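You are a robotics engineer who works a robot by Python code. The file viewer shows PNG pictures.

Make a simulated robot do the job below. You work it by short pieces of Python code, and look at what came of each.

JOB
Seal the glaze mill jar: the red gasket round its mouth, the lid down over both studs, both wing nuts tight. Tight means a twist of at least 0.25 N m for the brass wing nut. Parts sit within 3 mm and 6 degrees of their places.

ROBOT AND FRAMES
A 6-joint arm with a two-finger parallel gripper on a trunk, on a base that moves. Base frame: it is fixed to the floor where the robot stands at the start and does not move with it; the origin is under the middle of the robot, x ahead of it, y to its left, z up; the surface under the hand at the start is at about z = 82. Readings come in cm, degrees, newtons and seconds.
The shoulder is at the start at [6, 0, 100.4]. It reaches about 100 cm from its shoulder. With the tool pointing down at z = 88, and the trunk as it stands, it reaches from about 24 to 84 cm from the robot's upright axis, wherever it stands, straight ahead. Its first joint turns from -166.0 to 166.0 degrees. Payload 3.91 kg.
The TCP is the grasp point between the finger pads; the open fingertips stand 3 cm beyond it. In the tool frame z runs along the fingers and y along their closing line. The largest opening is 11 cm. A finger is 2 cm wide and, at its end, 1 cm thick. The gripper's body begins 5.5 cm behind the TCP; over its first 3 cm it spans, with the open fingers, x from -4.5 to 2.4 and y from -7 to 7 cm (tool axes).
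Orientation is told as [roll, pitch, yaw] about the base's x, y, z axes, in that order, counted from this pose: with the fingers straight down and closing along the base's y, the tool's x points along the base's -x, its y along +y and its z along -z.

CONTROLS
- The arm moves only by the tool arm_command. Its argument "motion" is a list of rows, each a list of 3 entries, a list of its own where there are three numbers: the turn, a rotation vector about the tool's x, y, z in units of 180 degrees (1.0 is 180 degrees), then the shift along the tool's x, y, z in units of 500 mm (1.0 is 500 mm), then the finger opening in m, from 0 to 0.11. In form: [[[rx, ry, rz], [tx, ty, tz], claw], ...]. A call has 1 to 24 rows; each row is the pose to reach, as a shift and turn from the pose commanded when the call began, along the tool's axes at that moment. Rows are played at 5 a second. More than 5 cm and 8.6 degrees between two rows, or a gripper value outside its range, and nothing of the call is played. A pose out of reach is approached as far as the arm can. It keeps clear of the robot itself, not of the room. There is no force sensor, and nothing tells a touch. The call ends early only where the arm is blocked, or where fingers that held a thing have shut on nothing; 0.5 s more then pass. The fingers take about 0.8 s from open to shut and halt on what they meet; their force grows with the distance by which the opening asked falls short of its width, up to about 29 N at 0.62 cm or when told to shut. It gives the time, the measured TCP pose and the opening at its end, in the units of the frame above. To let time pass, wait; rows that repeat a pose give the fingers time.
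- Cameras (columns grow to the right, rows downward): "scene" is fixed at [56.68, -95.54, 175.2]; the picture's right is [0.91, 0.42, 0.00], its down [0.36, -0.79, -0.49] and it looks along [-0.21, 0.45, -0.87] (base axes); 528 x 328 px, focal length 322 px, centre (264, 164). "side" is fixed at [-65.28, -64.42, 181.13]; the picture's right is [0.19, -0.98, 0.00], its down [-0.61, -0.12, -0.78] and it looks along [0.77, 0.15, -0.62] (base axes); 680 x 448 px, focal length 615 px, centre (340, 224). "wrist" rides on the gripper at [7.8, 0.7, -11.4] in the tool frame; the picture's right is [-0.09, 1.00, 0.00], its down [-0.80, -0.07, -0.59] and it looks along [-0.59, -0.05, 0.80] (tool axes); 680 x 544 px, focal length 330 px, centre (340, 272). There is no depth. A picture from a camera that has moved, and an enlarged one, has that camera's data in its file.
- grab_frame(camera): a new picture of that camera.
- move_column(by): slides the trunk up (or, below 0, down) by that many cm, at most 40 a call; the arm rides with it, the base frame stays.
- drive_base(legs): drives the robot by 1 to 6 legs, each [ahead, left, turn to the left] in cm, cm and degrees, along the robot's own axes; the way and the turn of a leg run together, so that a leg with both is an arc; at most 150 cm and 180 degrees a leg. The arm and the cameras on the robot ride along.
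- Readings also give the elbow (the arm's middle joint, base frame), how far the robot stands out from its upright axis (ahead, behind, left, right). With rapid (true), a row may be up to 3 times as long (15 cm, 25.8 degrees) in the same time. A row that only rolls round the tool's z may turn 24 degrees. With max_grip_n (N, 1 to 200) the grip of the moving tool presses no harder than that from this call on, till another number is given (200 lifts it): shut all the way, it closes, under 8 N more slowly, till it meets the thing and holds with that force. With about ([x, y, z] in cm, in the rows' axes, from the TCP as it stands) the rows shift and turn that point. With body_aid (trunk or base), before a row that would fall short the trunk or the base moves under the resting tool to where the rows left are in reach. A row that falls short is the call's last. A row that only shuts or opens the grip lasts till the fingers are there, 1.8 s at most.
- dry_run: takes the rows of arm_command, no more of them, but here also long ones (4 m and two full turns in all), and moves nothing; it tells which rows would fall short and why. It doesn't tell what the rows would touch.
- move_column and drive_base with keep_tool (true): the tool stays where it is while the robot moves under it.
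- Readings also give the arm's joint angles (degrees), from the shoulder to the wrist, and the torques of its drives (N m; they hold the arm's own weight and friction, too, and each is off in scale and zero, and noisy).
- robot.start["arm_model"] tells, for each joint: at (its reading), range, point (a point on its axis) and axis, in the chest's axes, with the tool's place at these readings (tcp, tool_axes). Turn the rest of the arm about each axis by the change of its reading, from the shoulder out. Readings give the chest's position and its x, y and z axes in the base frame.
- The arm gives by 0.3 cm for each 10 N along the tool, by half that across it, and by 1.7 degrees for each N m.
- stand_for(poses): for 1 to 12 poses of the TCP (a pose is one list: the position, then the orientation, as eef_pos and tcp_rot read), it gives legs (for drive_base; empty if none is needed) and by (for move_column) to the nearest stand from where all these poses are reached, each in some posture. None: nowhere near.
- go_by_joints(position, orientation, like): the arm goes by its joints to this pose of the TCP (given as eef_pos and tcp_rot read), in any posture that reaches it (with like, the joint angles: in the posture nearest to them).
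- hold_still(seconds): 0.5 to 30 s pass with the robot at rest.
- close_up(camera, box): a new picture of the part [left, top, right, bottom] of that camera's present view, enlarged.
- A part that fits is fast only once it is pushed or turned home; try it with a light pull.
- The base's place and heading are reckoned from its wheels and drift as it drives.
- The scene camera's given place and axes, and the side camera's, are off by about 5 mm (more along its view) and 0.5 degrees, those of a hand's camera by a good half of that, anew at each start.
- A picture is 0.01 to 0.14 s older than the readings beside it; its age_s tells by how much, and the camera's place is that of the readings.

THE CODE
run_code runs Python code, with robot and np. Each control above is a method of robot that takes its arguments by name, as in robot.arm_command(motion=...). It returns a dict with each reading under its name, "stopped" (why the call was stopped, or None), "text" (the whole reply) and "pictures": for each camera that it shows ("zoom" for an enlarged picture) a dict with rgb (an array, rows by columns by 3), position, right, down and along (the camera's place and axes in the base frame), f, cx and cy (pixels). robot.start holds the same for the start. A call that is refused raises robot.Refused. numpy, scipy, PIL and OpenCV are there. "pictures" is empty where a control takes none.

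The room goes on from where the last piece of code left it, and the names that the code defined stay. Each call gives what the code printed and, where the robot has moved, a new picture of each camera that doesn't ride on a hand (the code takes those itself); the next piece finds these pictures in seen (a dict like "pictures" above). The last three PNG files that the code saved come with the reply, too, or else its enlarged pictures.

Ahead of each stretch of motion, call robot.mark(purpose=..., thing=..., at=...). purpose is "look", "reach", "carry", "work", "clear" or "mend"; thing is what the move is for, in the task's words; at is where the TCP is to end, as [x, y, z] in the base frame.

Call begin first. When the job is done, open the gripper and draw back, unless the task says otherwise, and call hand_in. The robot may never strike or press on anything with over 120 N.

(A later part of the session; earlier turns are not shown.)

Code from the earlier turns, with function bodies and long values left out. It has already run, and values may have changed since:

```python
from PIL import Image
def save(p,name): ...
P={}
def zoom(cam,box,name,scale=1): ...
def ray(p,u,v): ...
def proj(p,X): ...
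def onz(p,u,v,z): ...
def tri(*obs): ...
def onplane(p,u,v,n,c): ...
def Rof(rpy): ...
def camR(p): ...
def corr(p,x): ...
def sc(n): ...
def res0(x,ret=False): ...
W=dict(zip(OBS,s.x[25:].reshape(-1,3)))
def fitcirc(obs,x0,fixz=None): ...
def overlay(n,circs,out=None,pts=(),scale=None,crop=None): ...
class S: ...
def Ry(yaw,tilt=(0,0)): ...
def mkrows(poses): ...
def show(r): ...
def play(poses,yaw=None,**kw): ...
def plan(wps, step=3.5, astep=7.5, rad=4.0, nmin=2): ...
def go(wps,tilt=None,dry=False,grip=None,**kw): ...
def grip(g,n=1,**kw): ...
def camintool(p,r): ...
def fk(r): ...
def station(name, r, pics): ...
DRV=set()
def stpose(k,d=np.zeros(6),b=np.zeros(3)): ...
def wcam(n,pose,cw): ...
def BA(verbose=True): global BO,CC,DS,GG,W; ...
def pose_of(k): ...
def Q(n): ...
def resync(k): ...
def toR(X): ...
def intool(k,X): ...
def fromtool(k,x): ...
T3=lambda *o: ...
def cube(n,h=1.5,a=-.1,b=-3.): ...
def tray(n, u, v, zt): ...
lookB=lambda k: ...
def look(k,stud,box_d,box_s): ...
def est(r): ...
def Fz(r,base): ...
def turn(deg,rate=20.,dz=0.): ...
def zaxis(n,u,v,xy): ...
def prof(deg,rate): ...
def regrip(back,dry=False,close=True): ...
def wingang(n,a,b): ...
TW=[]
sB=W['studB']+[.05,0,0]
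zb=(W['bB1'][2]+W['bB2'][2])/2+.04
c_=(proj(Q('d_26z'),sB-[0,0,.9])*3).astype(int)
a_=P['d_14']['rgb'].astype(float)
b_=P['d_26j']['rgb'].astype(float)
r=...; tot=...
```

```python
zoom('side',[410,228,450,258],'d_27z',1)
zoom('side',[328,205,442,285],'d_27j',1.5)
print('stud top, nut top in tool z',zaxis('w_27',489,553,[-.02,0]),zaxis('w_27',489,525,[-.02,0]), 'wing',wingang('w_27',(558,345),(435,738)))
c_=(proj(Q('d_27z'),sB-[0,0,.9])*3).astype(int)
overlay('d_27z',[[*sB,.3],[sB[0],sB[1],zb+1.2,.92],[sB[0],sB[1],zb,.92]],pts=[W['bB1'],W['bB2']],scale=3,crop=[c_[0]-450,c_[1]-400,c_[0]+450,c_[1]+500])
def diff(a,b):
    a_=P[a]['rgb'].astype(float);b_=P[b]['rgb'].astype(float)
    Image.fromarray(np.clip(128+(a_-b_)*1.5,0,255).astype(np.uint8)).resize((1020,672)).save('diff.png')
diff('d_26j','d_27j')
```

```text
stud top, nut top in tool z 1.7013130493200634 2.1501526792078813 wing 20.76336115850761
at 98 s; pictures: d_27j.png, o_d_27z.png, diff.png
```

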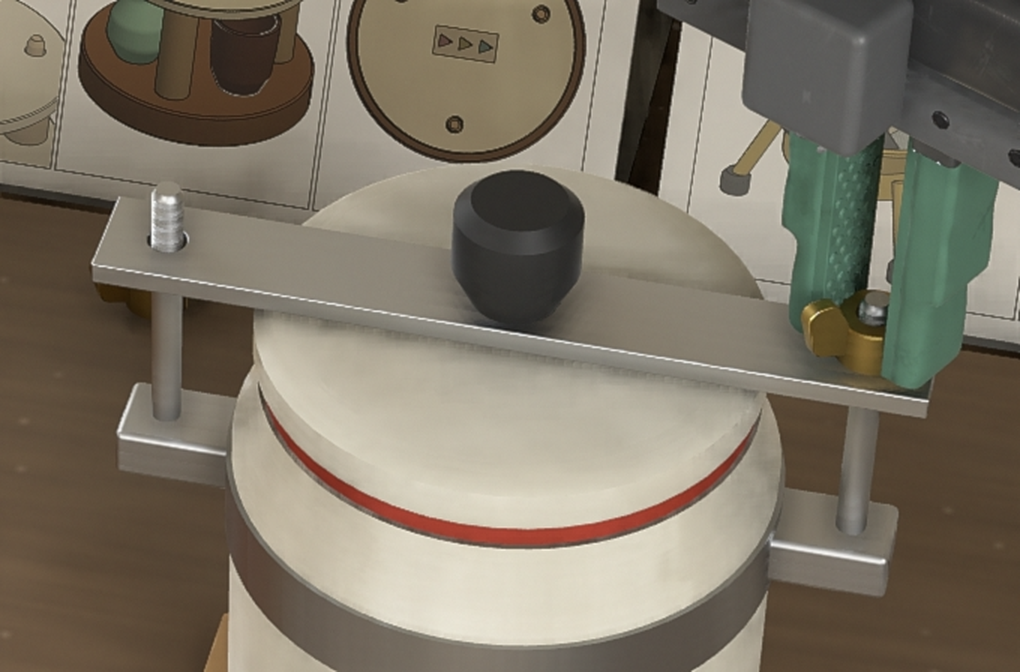

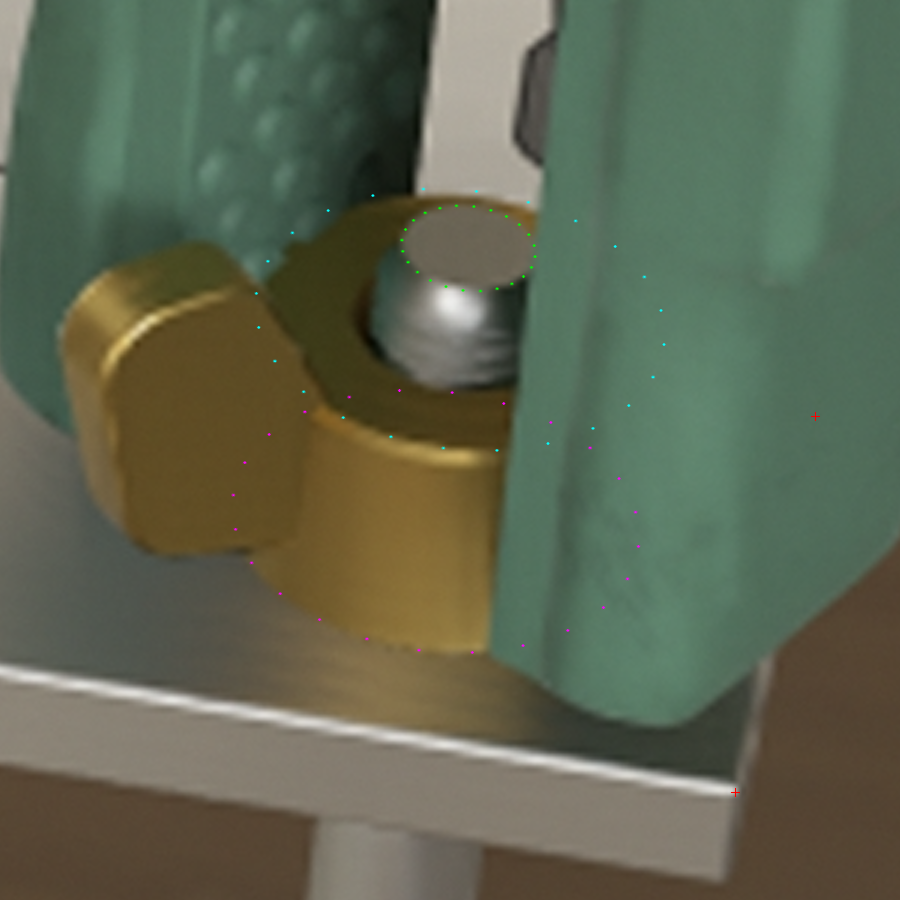

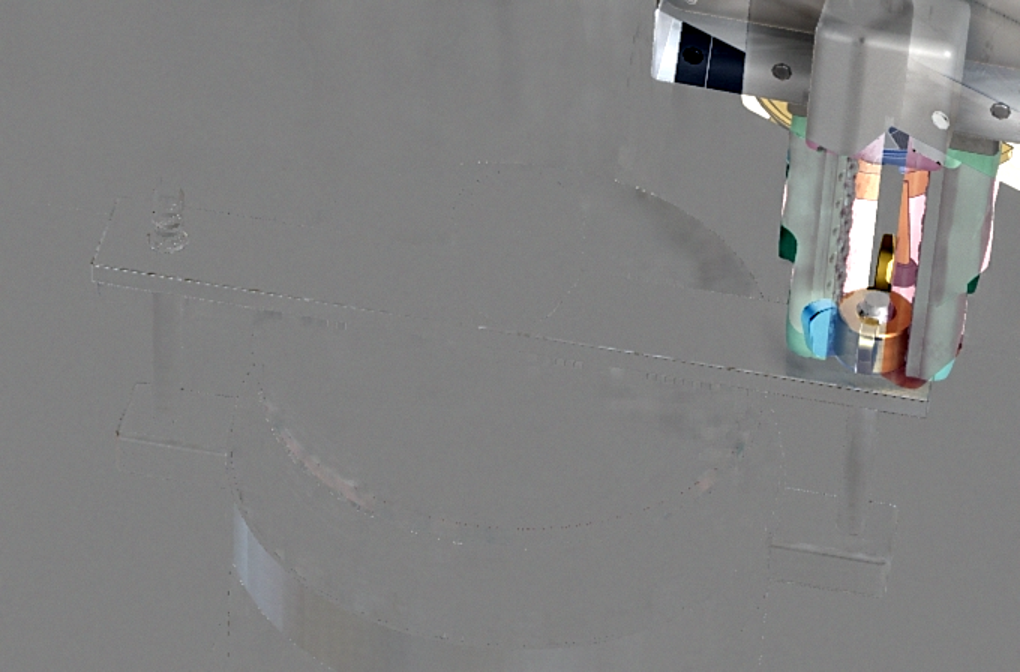

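```python
def edge_v(n,u0,u1,v0,v1):
    # sub-pixel row of the bar's bright front edge in a side close-up
    g=P[n]['rgb'].astype(float).mean(2)[v0:v1,u0:u1];vs=[]
    for col in g.T:
        i=int(np.clip(col.argmax(),2,len(col)-3));w=np.clip(col[i-2:i+3]-np.median(col),0,None);vs.append(v0+i+(w@np.arange(-2,3))/w.sum())
    return np.mean(vs)
def barends(n): return np.array([edge_v(n,68,95,173,187),edge_v(n,520,560,251,266)])
print(barends('d_14'),barends('d_26j'),barends('d_27j'));ref=barends('d_26j')
def barnow():
    P['d_tmp']=robot.close_up(camera='side',box=[328,205,442,285])['pictures']['zoom'];return (barends('d_tmp')-ref)/22.
r=regrip(180)
for d in (20,20,20,20,25,25):
    r=turn(d,rate=12);tot+=d;TW.append((tot,r['joint torques'][6]));e=barnow();print('   bar ends down by',e)
    if r['joint torques'][6]>.17 or r['stopped'] or e[0]<-.1:break
print(TW[-6:])
lookB('28')
```

```text
[178.924 255.002] [179.035 254.292] [178.904 254.439]
t 101.7 pos [32.21, -63.86, 103.11] rot [-0.2, -0.4, -30.8] gap 1.68 stopped None
   cmd [ 32.217 -63.823 102.9  ] -31.0 q [42.2, 40.5, 0.0, 62.1, -0.2, 76.9, -11.0] tq [-0.71, -23.51, -0.23, -6.47, -0.27, 0.37, -0.01]
   est [ 32.152 -63.888 103.004]
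t 102.7 pos [32.23, -63.84, 103.1] rot [-0.1, -0.4, -50.6] gap 1.68 stopped None
   cmd [ 32.217 -63.823 102.9  ] -51.0 q [42.2, 40.6, 0.0, 61.9, -0.2, 77.0, 8.8] tq [-0.01, -23.01, 0.18, -8.2, -0.87, -0.43, 0.06]
   est [ 32.188 -63.876 103.021] lag 0.4 twist 0.06
   bar ends down by [-0.02   0.007]
t 103.6 pos [32.26, -63.84, 103.1] rot [-0.1, -0.2, -70.9] gap 1.68 stopped None
   cmd [ 32.217 -63.823 102.9  ] -71.0 q [42.2, 40.7, 0.0, 61.9, -0.2, 77.2, 29.0] tq [-0.03, -24.85, -0.16, -9.36, -1.07, -0.4, 0.16]
   est [ 32.181 -63.862 102.96 ] lag 0.1 twist 0.16
   bar ends down by [-0.044  0.006]
t 104.5 pos [32.13, -63.74, 103.04] rot [-0.1, -0.2, -90.7] gap 1.68 stopped None
   cmd [ 32.217 -63.823 102.9  ] -91.0 q [42.2, 40.8, 0.0, 61.7, -0.2, 77.3, 49.0] tq [0.03, -25.0, -0.21, -9.49, -0.97, -0.51, 0.17]
   est [ 32.148 -63.84  102.943] lag 0.3 twist 0.17
   bar ends down by [-0.096  0.009]
t 105.4 pos [32.15, -63.75, 103.04] rot [-0.1, -0.2, -110.6] gap 1.68 stopped None
   cmd [ 32.217 -63.823 102.9  ] -111.0 q [42.2, 40.8, 0.0, 61.6, -0.2, 77.4, 68.9] tq [2.23, -23.89, -0.49, -7.61, -1.31, -0.46, 0.17]
   est [ 32.183 -63.831 102.975] lag 0.4 twist 0.17
   bar ends down by [-0.136  0.015]
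[(1393, 0.02), (1436, 0.04), (1456, 0.06), (1476, 0.16), (1496, 0.17), (1516, 0.17)]
stud in tool [-0.106 -0.076  1.676] tcp-stud [0.112 0.077 1.676]
{'bB1': array([409.2, 654. ]), 'bB2': array([682. , 557.8])}
at 105 s; pictures: scene, side, o_w_28.png, d_28.png, s_28.png
```

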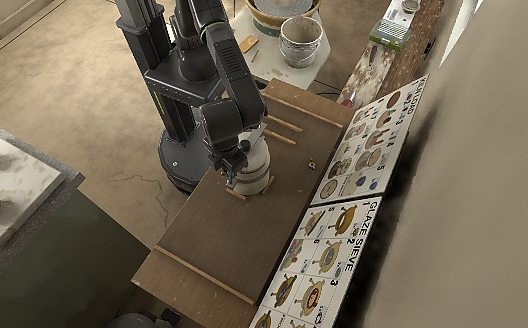

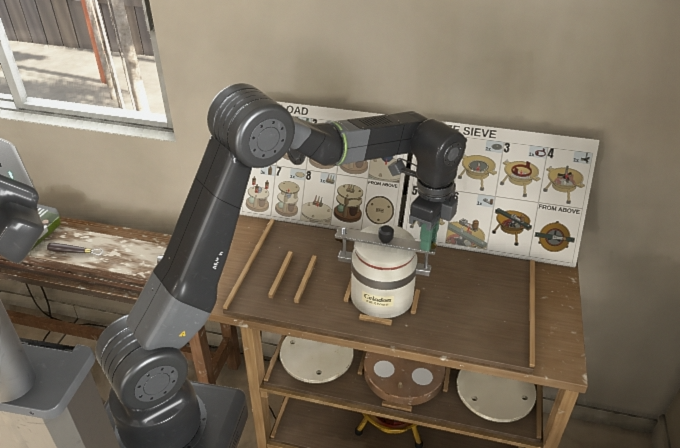

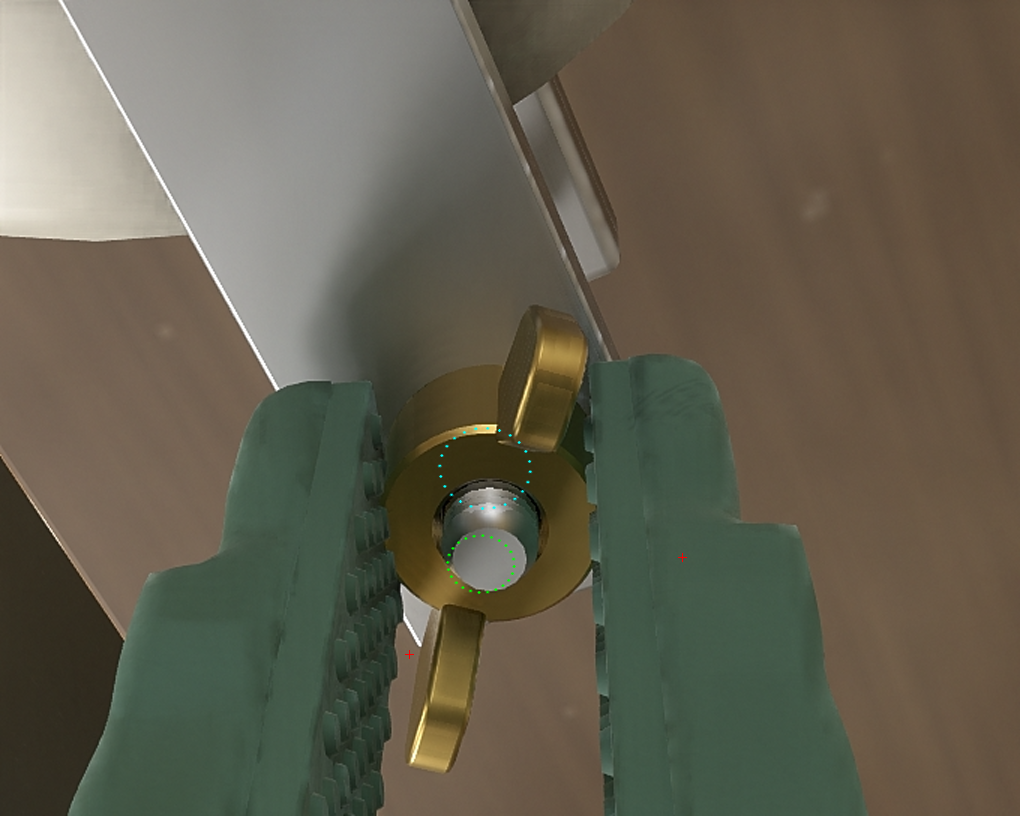

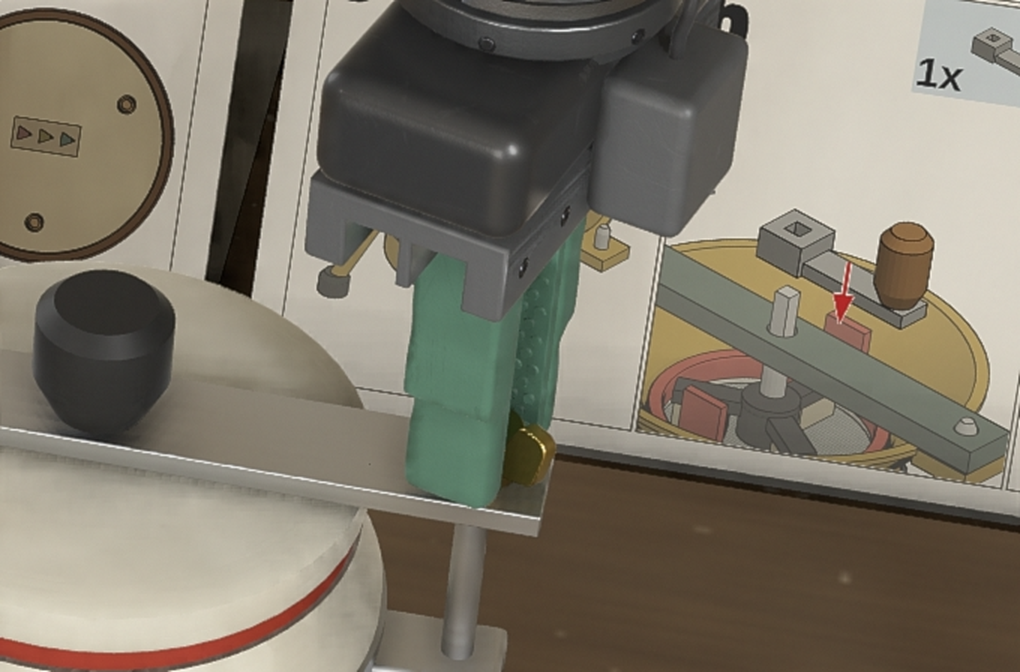

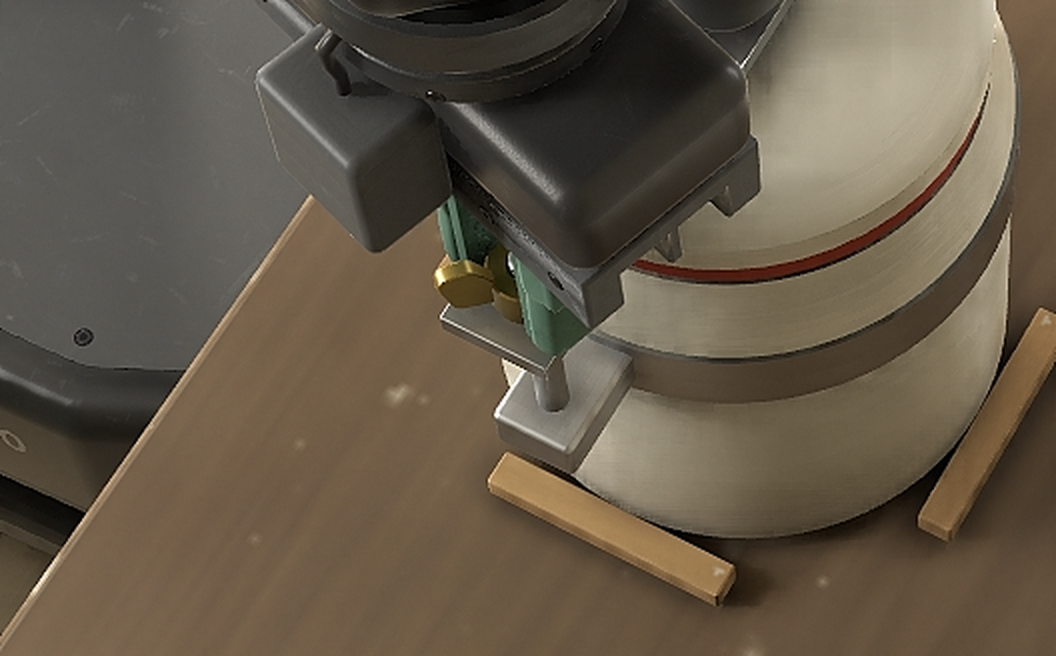

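```python
totB=tot;wingB=S.yaw-20.8;pB=S.p.copy()
N2=toR(W['n2']);print(N2)
d=onz(Q('w_14'),793/1.5,563/1.5,85.15)-onz(Q('w_14'),741/1.5,596/1.5,85.15);print(np.degrees(np.arctan2(d[1],d[0])))
y2=-34.
robot.mark(purpose='clear',thing='wing nut',at=[pB[0],pB[1],108])
r=grip(3.2)
robot.mark(purpose='reach',thing='second wing nut',at=[N2[0],N2[1],86.3])
wp=[[pB[0],pB[1],105.5,S.yaw,3.2],[pB[0]+2,pB[1]+1,110,S.yaw+8,3.2],[N2[0]-1,N2[1]-1,107,y2-12,3.2],[N2[0],N2[1],93,y2,3.2],[N2[0],N2[1],87.8,y2,3.2]]
print(plan(wp,rad=5))
r=go(wp,rad=5)
def looknut(k,n):
    zoom('wrist',[245,140,425,290],'w_'+k,1.5);station(k,S.r,['w_'+k]);DRV.add(k)
    overlay('w_'+k,[[*n,.92],[*n,.47]]);print(intool(k,n))
looknut('29',W['n2']);print(barnow())
zoom('side',[328,205,442,285],'d_29j',1.5)
```

```text
[ 49.956 -42.863  84.346]
126.49945330268694
t 106.1 pos [32.17, -63.69, 102.91] rot [-0.1, -0.1, -110.6] gap 3.16 stopped None
   cmd [ 32.217 -63.823 102.9  ] -111.0 q [42.3, 40.9, 0.0, 61.6, -0.2, 77.5, 68.9] tq [0.34, -23.43, 0.16, -7.13, -0.89, 0.03, 0.03]
[[  32.217  -63.823  103.823 -111.       3.2  ]
 [  32.551  -63.656  106.019 -109.665    3.2  ]
 [  33.928  -62.783  108.774 -104.187    3.2  ]
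 [  35.739  -60.805  109.502  -97.122    3.2  ]
 [  37.564  -58.518  109.319  -90.057    3.2  ]
 [  39.39   -56.168  108.947  -82.992    3.2  ]
 [  41.217  -53.818  108.575  -75.927    3.2  ]
 [  43.044  -51.468  108.203  -68.862    3.2  ]
 [  44.871  -49.118  107.831  -61.797    3.2  ]
 [  46.684  -46.788  107.369  -54.732    3.2  ]
 [  48.322  -44.706  105.842  -47.695    3.2  ]
 [  49.22   -43.607  102.916  -42.603    3.2  ]
 [  49.482  -43.337   99.641  -39.693    3.2  ]
 [  49.711  -43.109   96.36   -36.945    3.2  ]
 [  49.89   -42.929   93.073  -34.789    3.2  ]
 [  49.956  -42.863   90.218  -34.       3.2  ]
 [  49.956  -42.863   88.459  -34.       3.2  ]
 [  49.956  -42.863   87.8    -34.       3.2  ]]
t 110.3 pos [49.88, -42.9, 87.95] rot [-0.1, -0.1, -33.9] gap 3.16 stopped None
   cmd [ 49.956 -42.863  87.8  ] -34.0 q [16.3, 53.3, 0.0, 65.0, -0.1, 61.5, 18.1] tq [1.13, -26.2, -0.66, -6.08, -0.84, -0.09, 0.0]
[-0.047  0.119  3.624]
[-0.121  0.013]
at 110 s; pictures: scene, side, w_29.png, o_w_29.png, d_29j.png
```

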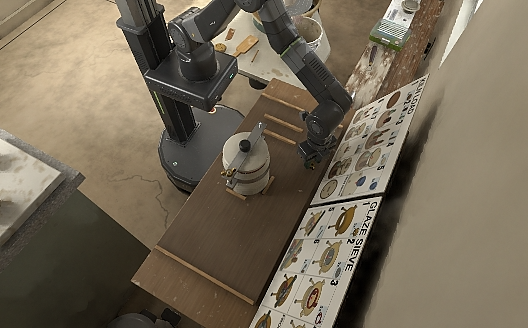

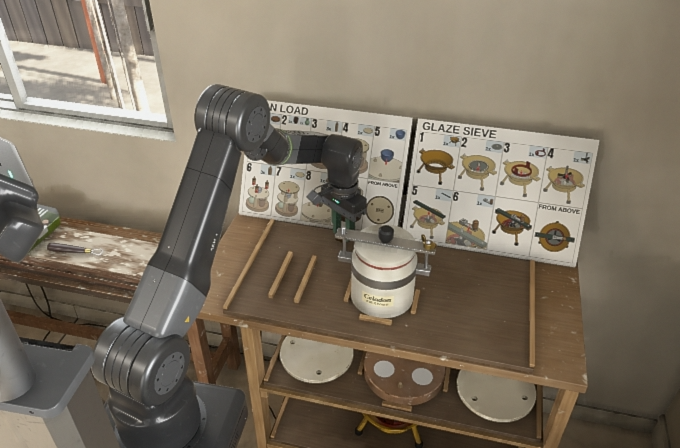

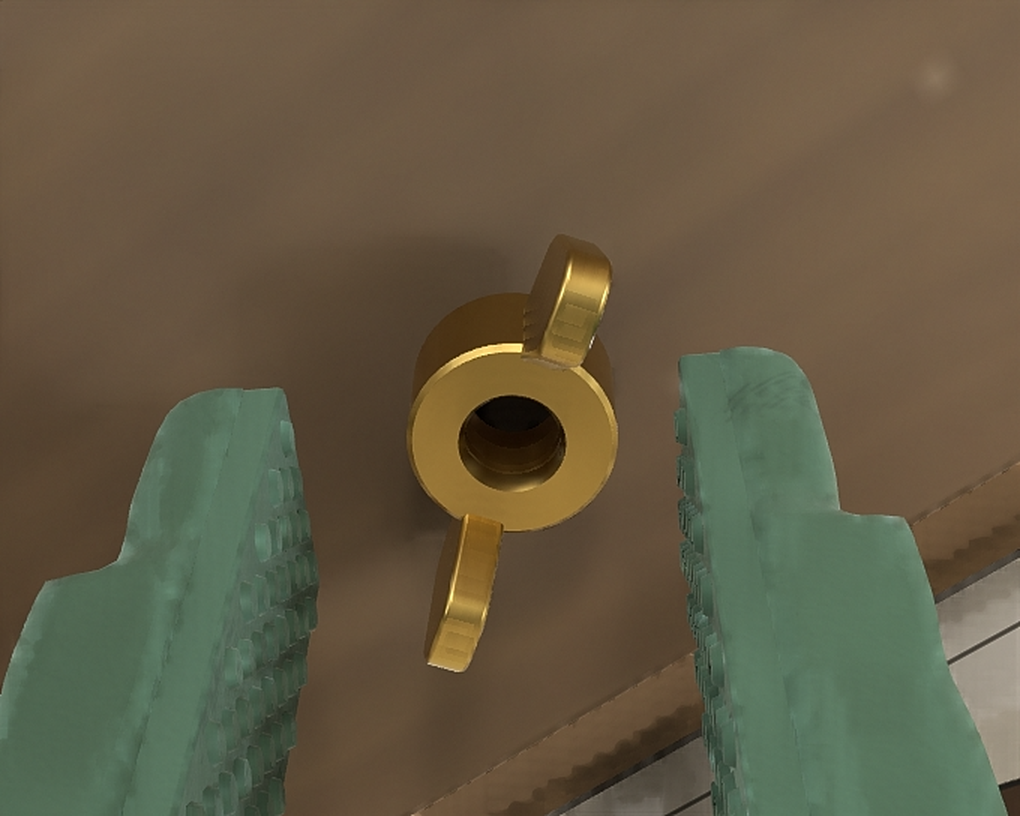

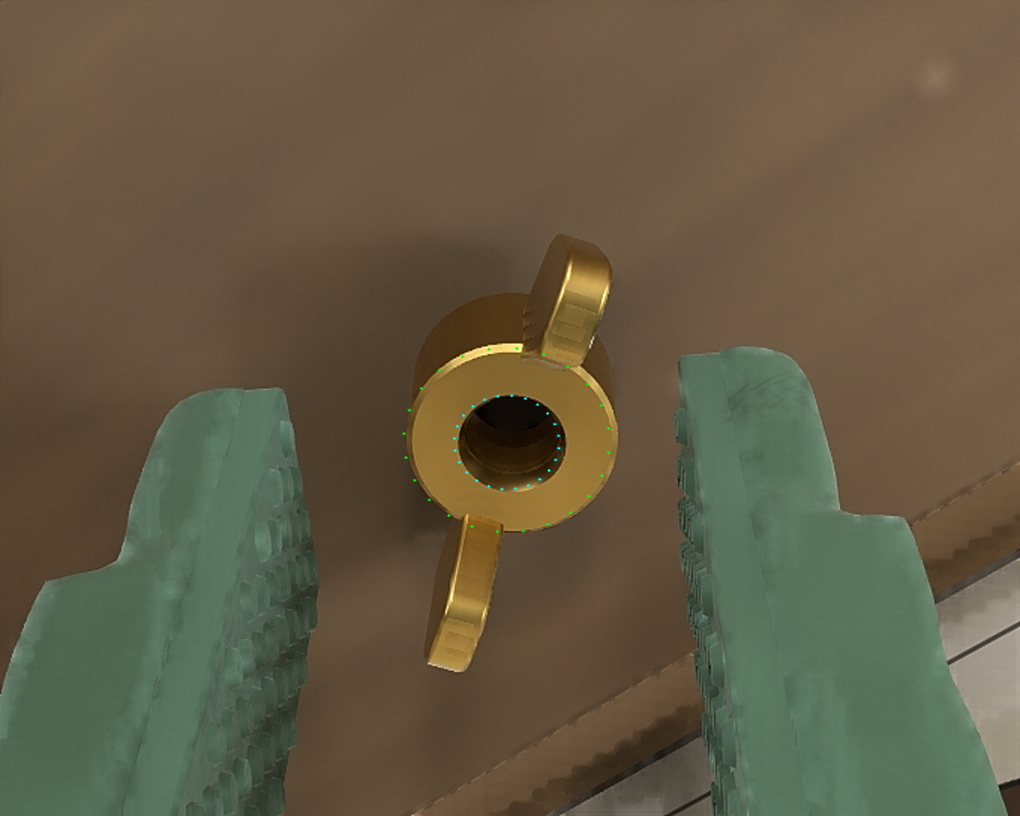

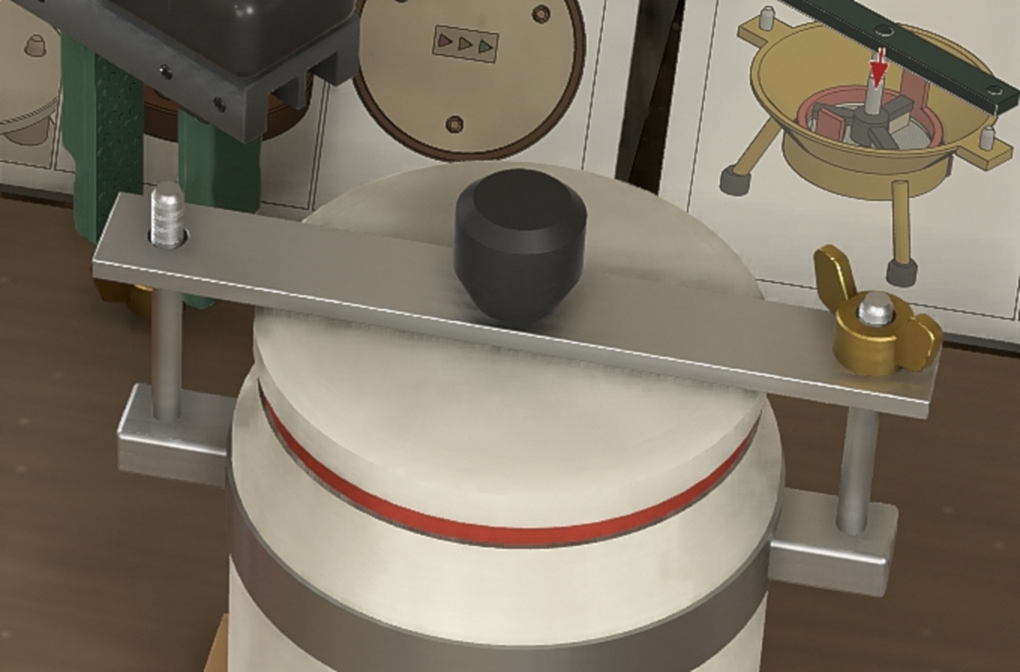

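```python
e=tray('w_29',512.5,442.5,3.62);print(e,wingang('w_29',(586,280),(453,645)))
pp=S.p+S.R@np.array([e[0],e[1],0])
r=go([[pp[0],pp[1],86.2,y2+1,2.7]],step=1)
looknut('30',W['n2']);e=intool('30',W['n2'])
if abs(e[0])<.15 and abs(e[1])<.2:
    r=grip(0);looknut('31',W['n2'])
```

```text
[-0.042  0.171  3.62 ] 23.19013832022054
t 112.0 pos [50.07, -42.72, 86.4] rot [0.0, 0.1, -32.8] gap 2.59 stopped None
   cmd [ 50.087 -42.745  86.2  ] -33.0 q [16.1, 54.8, 0.0, 65.1, -0.1, 60.1, 17.2] tq [0.95, -27.12, -0.11, -6.06, -0.79, 0.01, 0.02]
[-0.063 -0.143  1.97 ]
t 112.6 pos [50.06, -42.7, 86.36] rot [0.0, 0.2, -32.8] gap 1.68 stopped None
   cmd [ 50.087 -42.745  86.2  ] -33.0 q [16.1, 54.9, 0.0, 65.0, 0.0, 60.2, 17.2] tq [0.83, -26.84, -0.67, -5.8, -0.77, -0.06, 0.04]
[-0.082 -0.181  1.941]
at 113 s; pictures: scene, side, o_w_30.png, w_31.png, o_w_31.png
```

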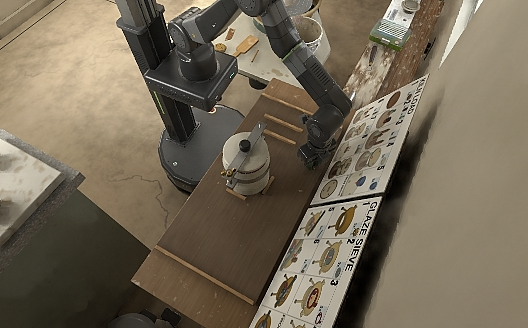

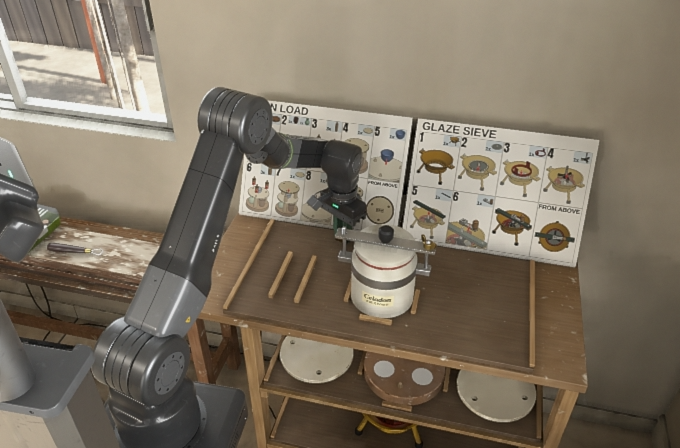

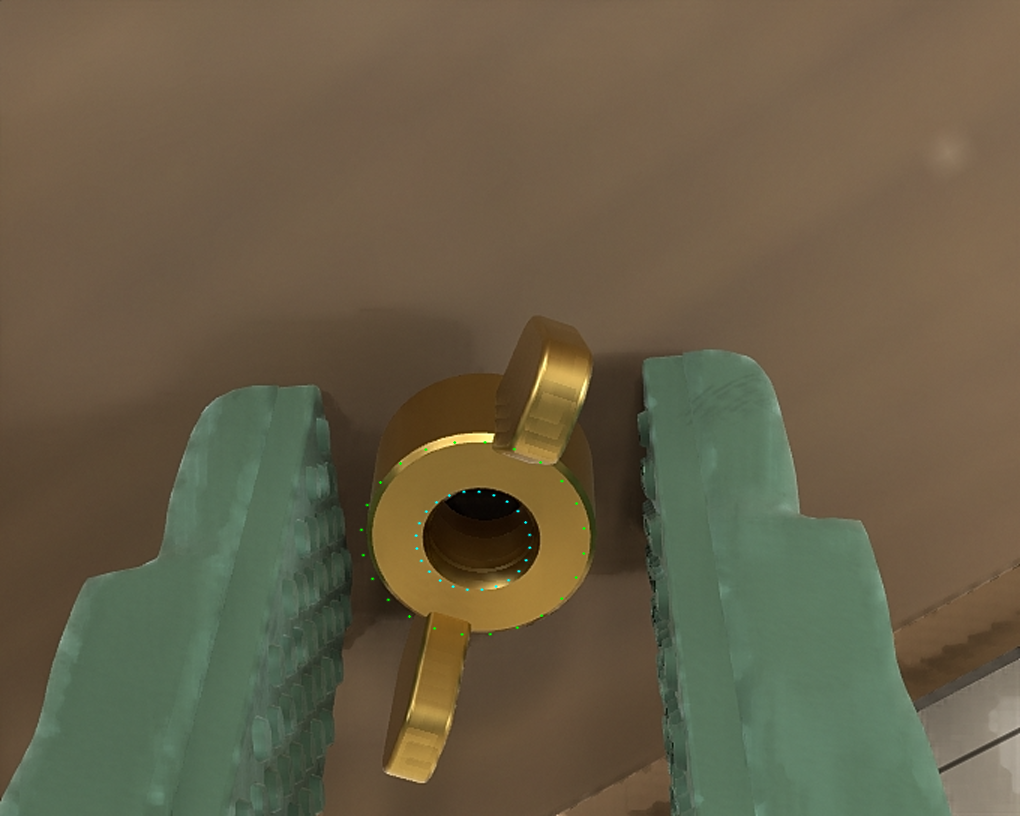

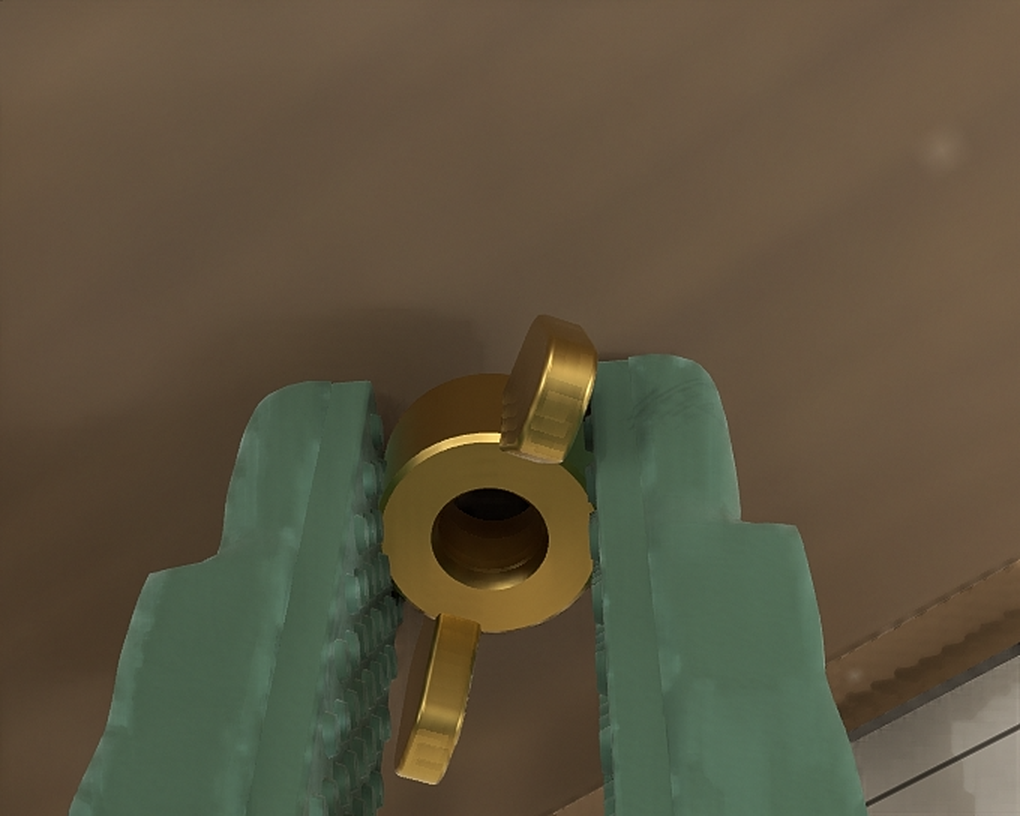

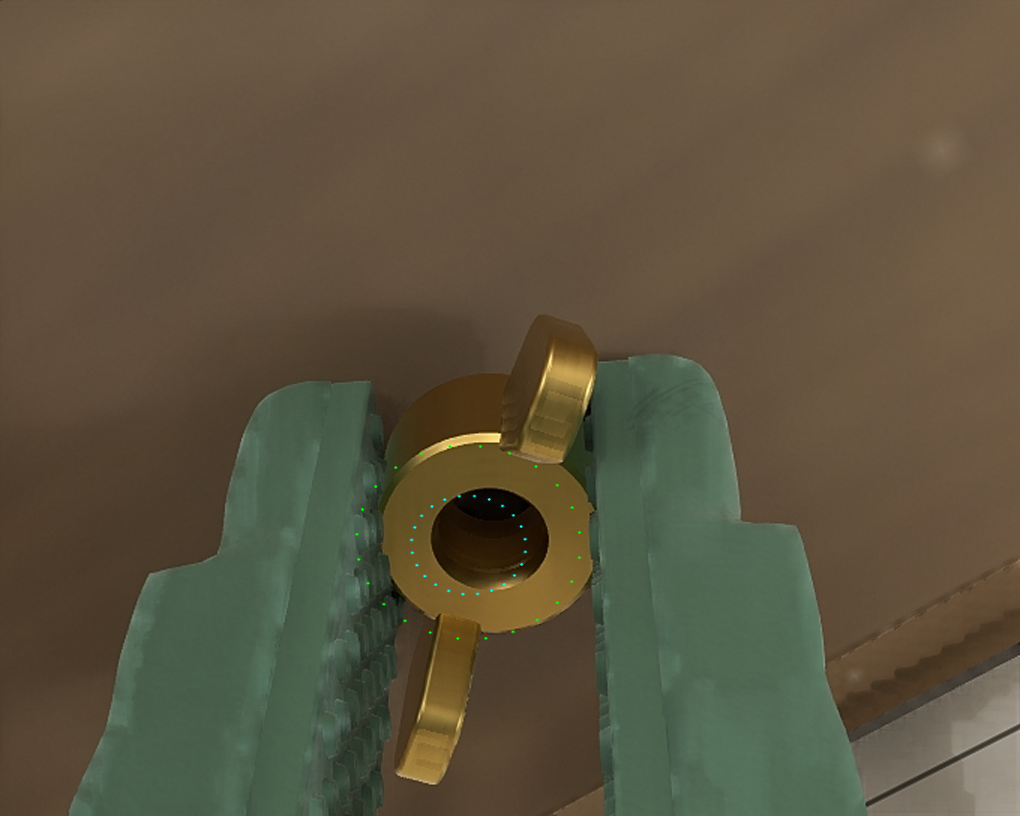

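```python
zoom('scene',[215,105,303,160],'s_31',2)
A=toR(W['studA'])
robot.mark(purpose='carry',thing='second wing nut',at=[A[0],A[1],103.25])
wp=[[S.p[0],S.p[1],88.5,S.yaw+3,0],[46.5,-43.3,109.5,58,0],[A[0]+.06,A[1]+.06,109.,133,0],[A[0]+.06,A[1]+.06,104.7,141,0]]
T=plan(wp,rad=5,astep=8.5);print(len(T));print(T)
t_=robot.dry_run(motion=mkrows([(x[:3],Ry(x[3]),x[4]) for x in T[:24]]))['text'];print(t_)
```

```text
24
[[ 50.087 -42.745  87.145 -31.767   0.   ]
 [ 49.928 -42.769  89.06  -26.586   0.   ]
 [ 49.61  -42.818  91.222 -18.389   0.   ]
 [ 49.279 -42.87   93.226 -10.192   0.   ]
 [ 48.945 -42.921  95.183  -1.995   0.   ]
 [ 48.611 -42.973  97.139   6.202   0.   ]
 [ 48.277 -43.025  99.095  14.399   0.   ]
 [ 47.943 -43.077 101.051  22.596   0.   ]
 [ 47.609 -43.128 103.008  30.794   0.   ]
 [ 47.267 -43.182 104.95   38.991   0.   ]
 [ 46.74  -43.28  106.563  47.188   0.   ]
 [ 45.972 -43.436 107.75   55.385   0.   ]
 [ 45.    -43.64  108.573  63.582   0.   ]
 [ 43.847 -43.889 109.076  71.779   0.   ]
 [ 42.538 -44.174 109.303  79.976   0.   ]
 [ 41.099 -44.491 109.299  88.173   0.   ]
 [ 39.632 -44.814 109.244  96.37    0.   ]
 [ 38.165 -45.138 109.19  104.567   0.   ]
 [ 36.712 -45.458 109.094 112.764   0.   ]
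 [ 35.306 -45.768 108.856 120.961   0.   ]
 [ 33.994 -46.057 108.342 129.158   0.   ]
 [ 33.106 -46.253 107.157 136.262   0.   ]
 [ 33.076 -46.26  105.375 139.744   0.   ]
 [ 33.076 -46.26  104.7   141.      0.   ]]
every row is in reach
at 113 s; pictures: scene, side, s_31.png
```

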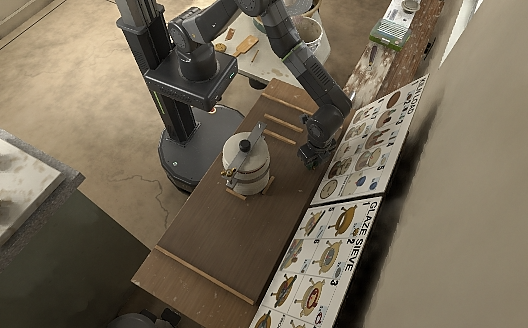

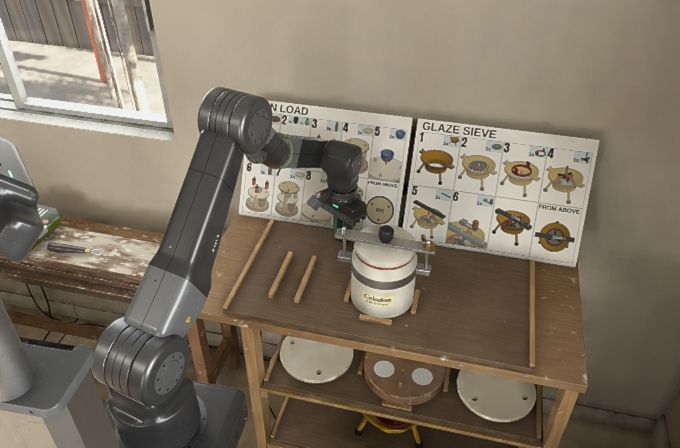

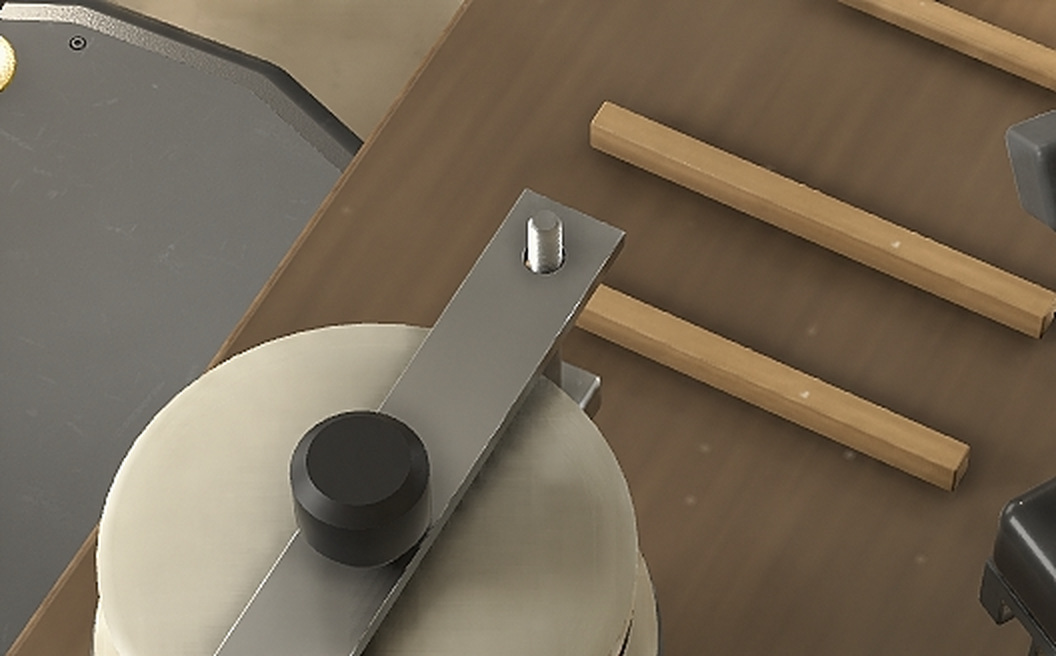

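```python
sA=T3(('s_31',545,220),('d_29j',167,188));print(sA,W['studA'],T3(('s_gas',307,280),('d_14',167,188)))
W['bA1']=T3(('s_31',526,189),('d_29j',93.5,257))[0];W['bA2']=T3(('s_31',626,234),('d_29j',119.5,192))[0];print(W['bA1'],W['bA2'])
wp[-1][2]=105.0
r=go(wp,rad=5,astep=8.5)
lookA=lambda k:look(k,'studA',[290,185,403,260],[215,105,303,160])
lookA('32')
```

```text
(array([ 33.01 , -46.33 , 101.225]), [0.019878465023779907, 0.019878465023788257]) [ 33.014 -46.33  101.207] (array([ 33.024, -46.327, 101.213]), [0.01962940696663879, 0.019629406966651983])
[ 31.726 -44.735  99.792] [ 34.494 -44.844  99.693]
t 117.8 pos [32.99, -46.29, 105.03] rot [0.1, -0.2, 140.9] gap 1.68 stopped None
   cmd [ 33.076 -46.26  105.   ] 141.0 q [26.0, 26.3, 0.0, 81.1, -0.1, 72.6, -166.5] tq [0.84, -17.6, 0.04, -6.81, -0.94, -0.15, 0.12]
stud in tool [ 0.066 -0.077  3.81 ] tcp-stud [-0.089 -0.015  3.811]
{'bA1': array([466.1, 538.6]), 'bA2': array([270.3, 349.8])}
at 118 s; pictures: scene, side, o_w_32.png, d_32.png, s_32.png
```

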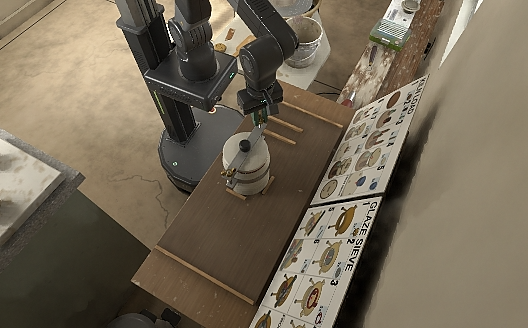

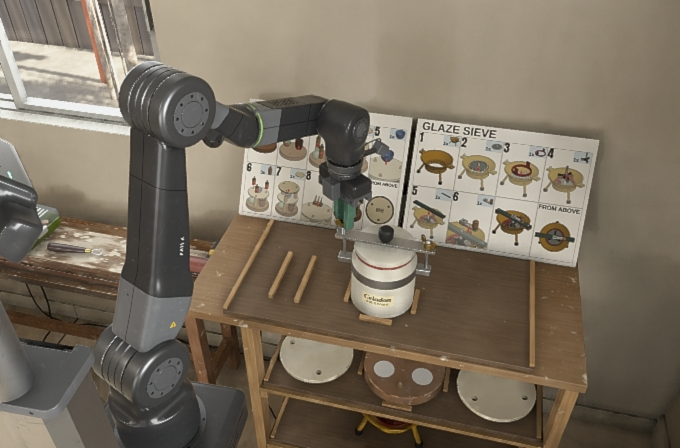

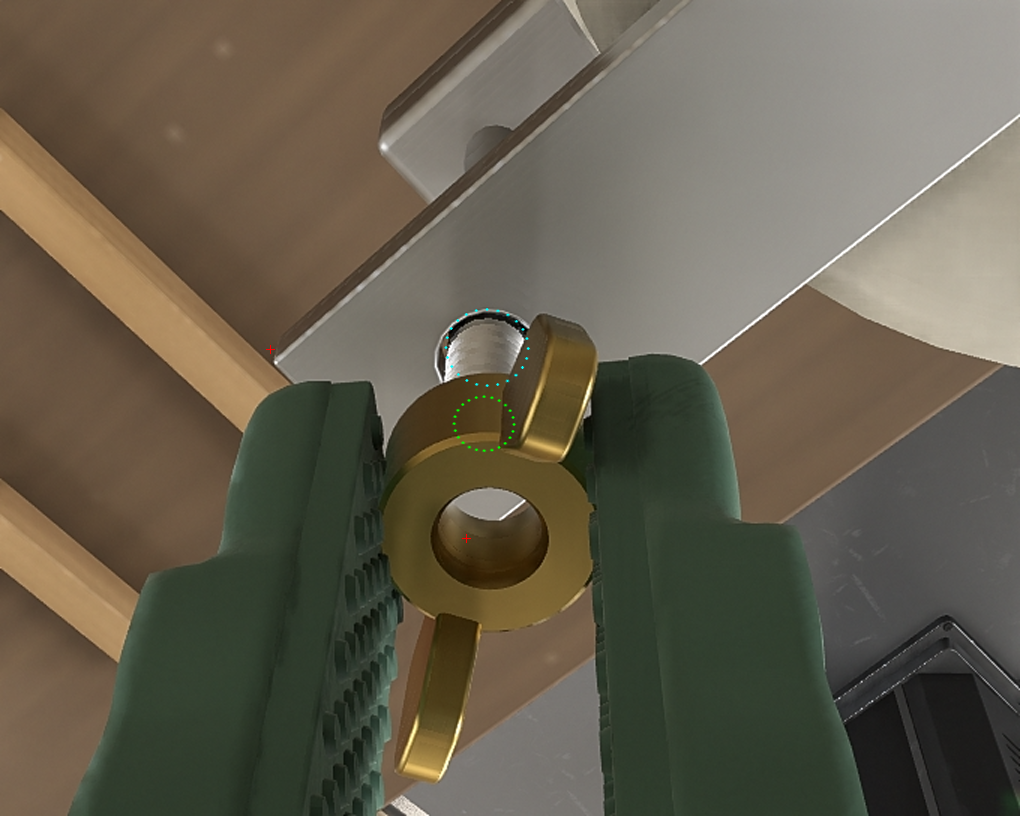

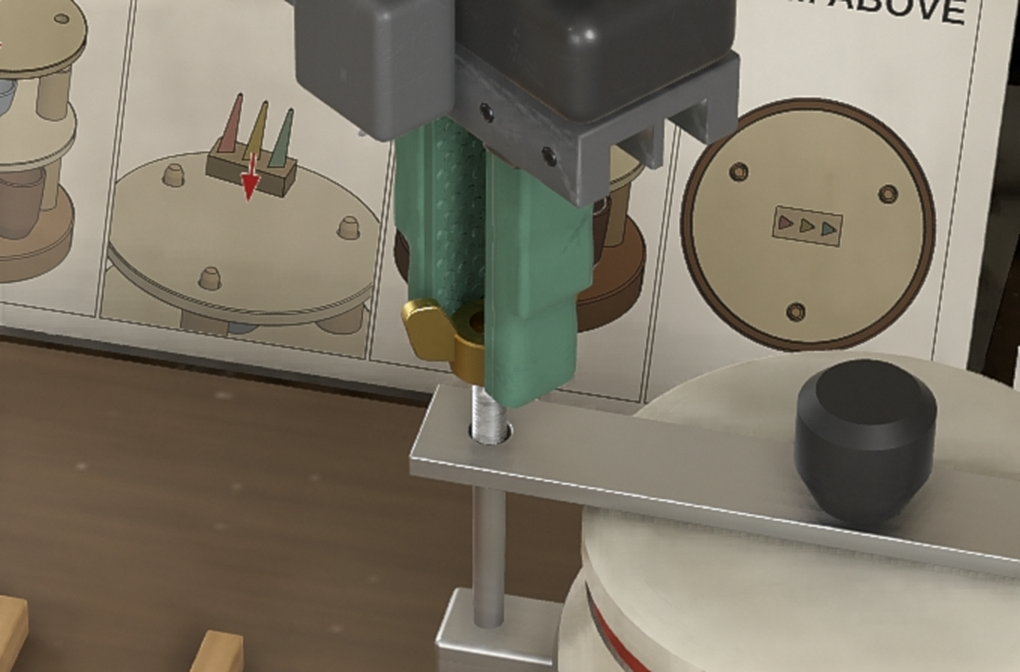

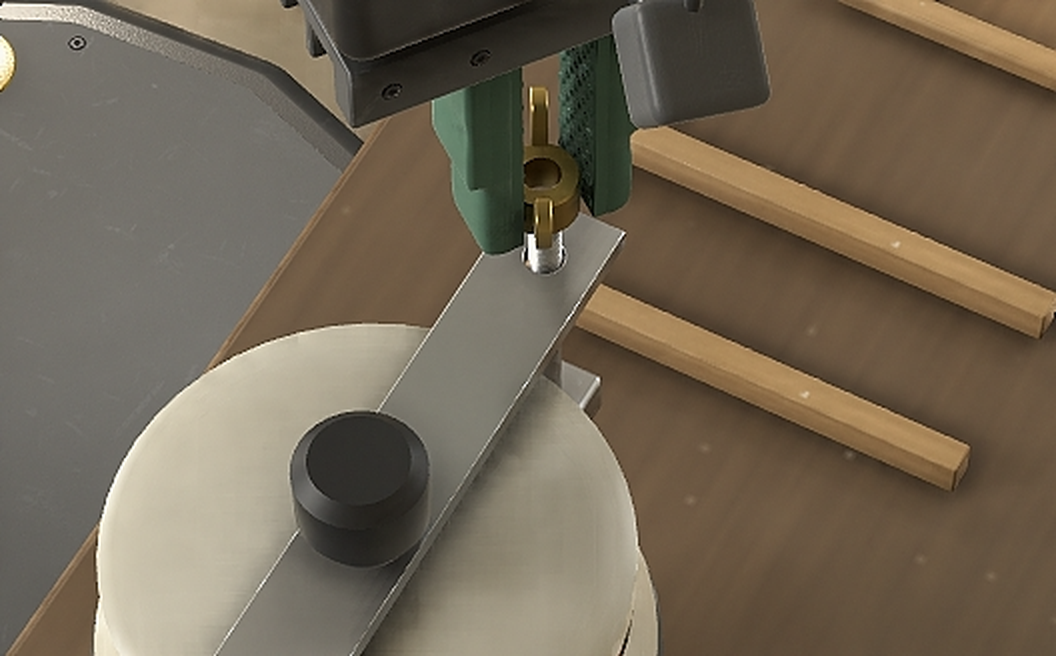

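```python
baseA=(-17.7,.475)
pp=S.p+S.R@np.array([.04,-.06,0]);xa,ya=pp[:2]
r=play([([xa,ya,104.75],S.R,0),([xa,ya,104.4],S.R,0),([xa,ya,104.05],S.R,0)]);print(est(r),Fz(r,baseA))
if Fz(r,baseA)<3.5:
    r=go([[xa,ya,102.95,S.yaw,0]],step=.55);print(est(r),Fz(r,baseA))
lookA('33')
```

```text
t 118.8 pos [33.07, -46.2, 104.14] rot [0.2, -0.2, 141.4] gap 1.68 stopped None
   cmd [ 33.145 -46.238 104.05 ] 141.0 q [25.8, 26.9, 0.0, 81.8, -0.2, 71.3, -166.7] tq [-0.11, -17.41, -0.19, -6.63, -0.38, -0.05, 0.04]
[ 33.01  -46.253 104.156] 0.6105263157894719
t 120.0 pos [33.02, -46.28, 103.28] rot [0.2, 0.1, 141.4] gap 1.68 stopped None
   cmd [ 33.145 -46.238 102.95 ] 141.0 q [25.9, 27.4, 0.0, 82.6, -0.2, 69.9, -166.8] tq [-0.84, -14.24, -0.42, -4.42, 0.04, -0.02, 0.01]
[ 32.954 -46.328 103.307] 7.284210526315788
stud in tool [-0.006 -0.004  2.077] tcp-stud [0.003 0.    2.077]
{'bA1': array([467.5, 637.9]), 'bA2': array([256.9, 438.4])}
at 120 s; pictures: scene, side, o_w_33.png, d_33.png, s_33.png
```

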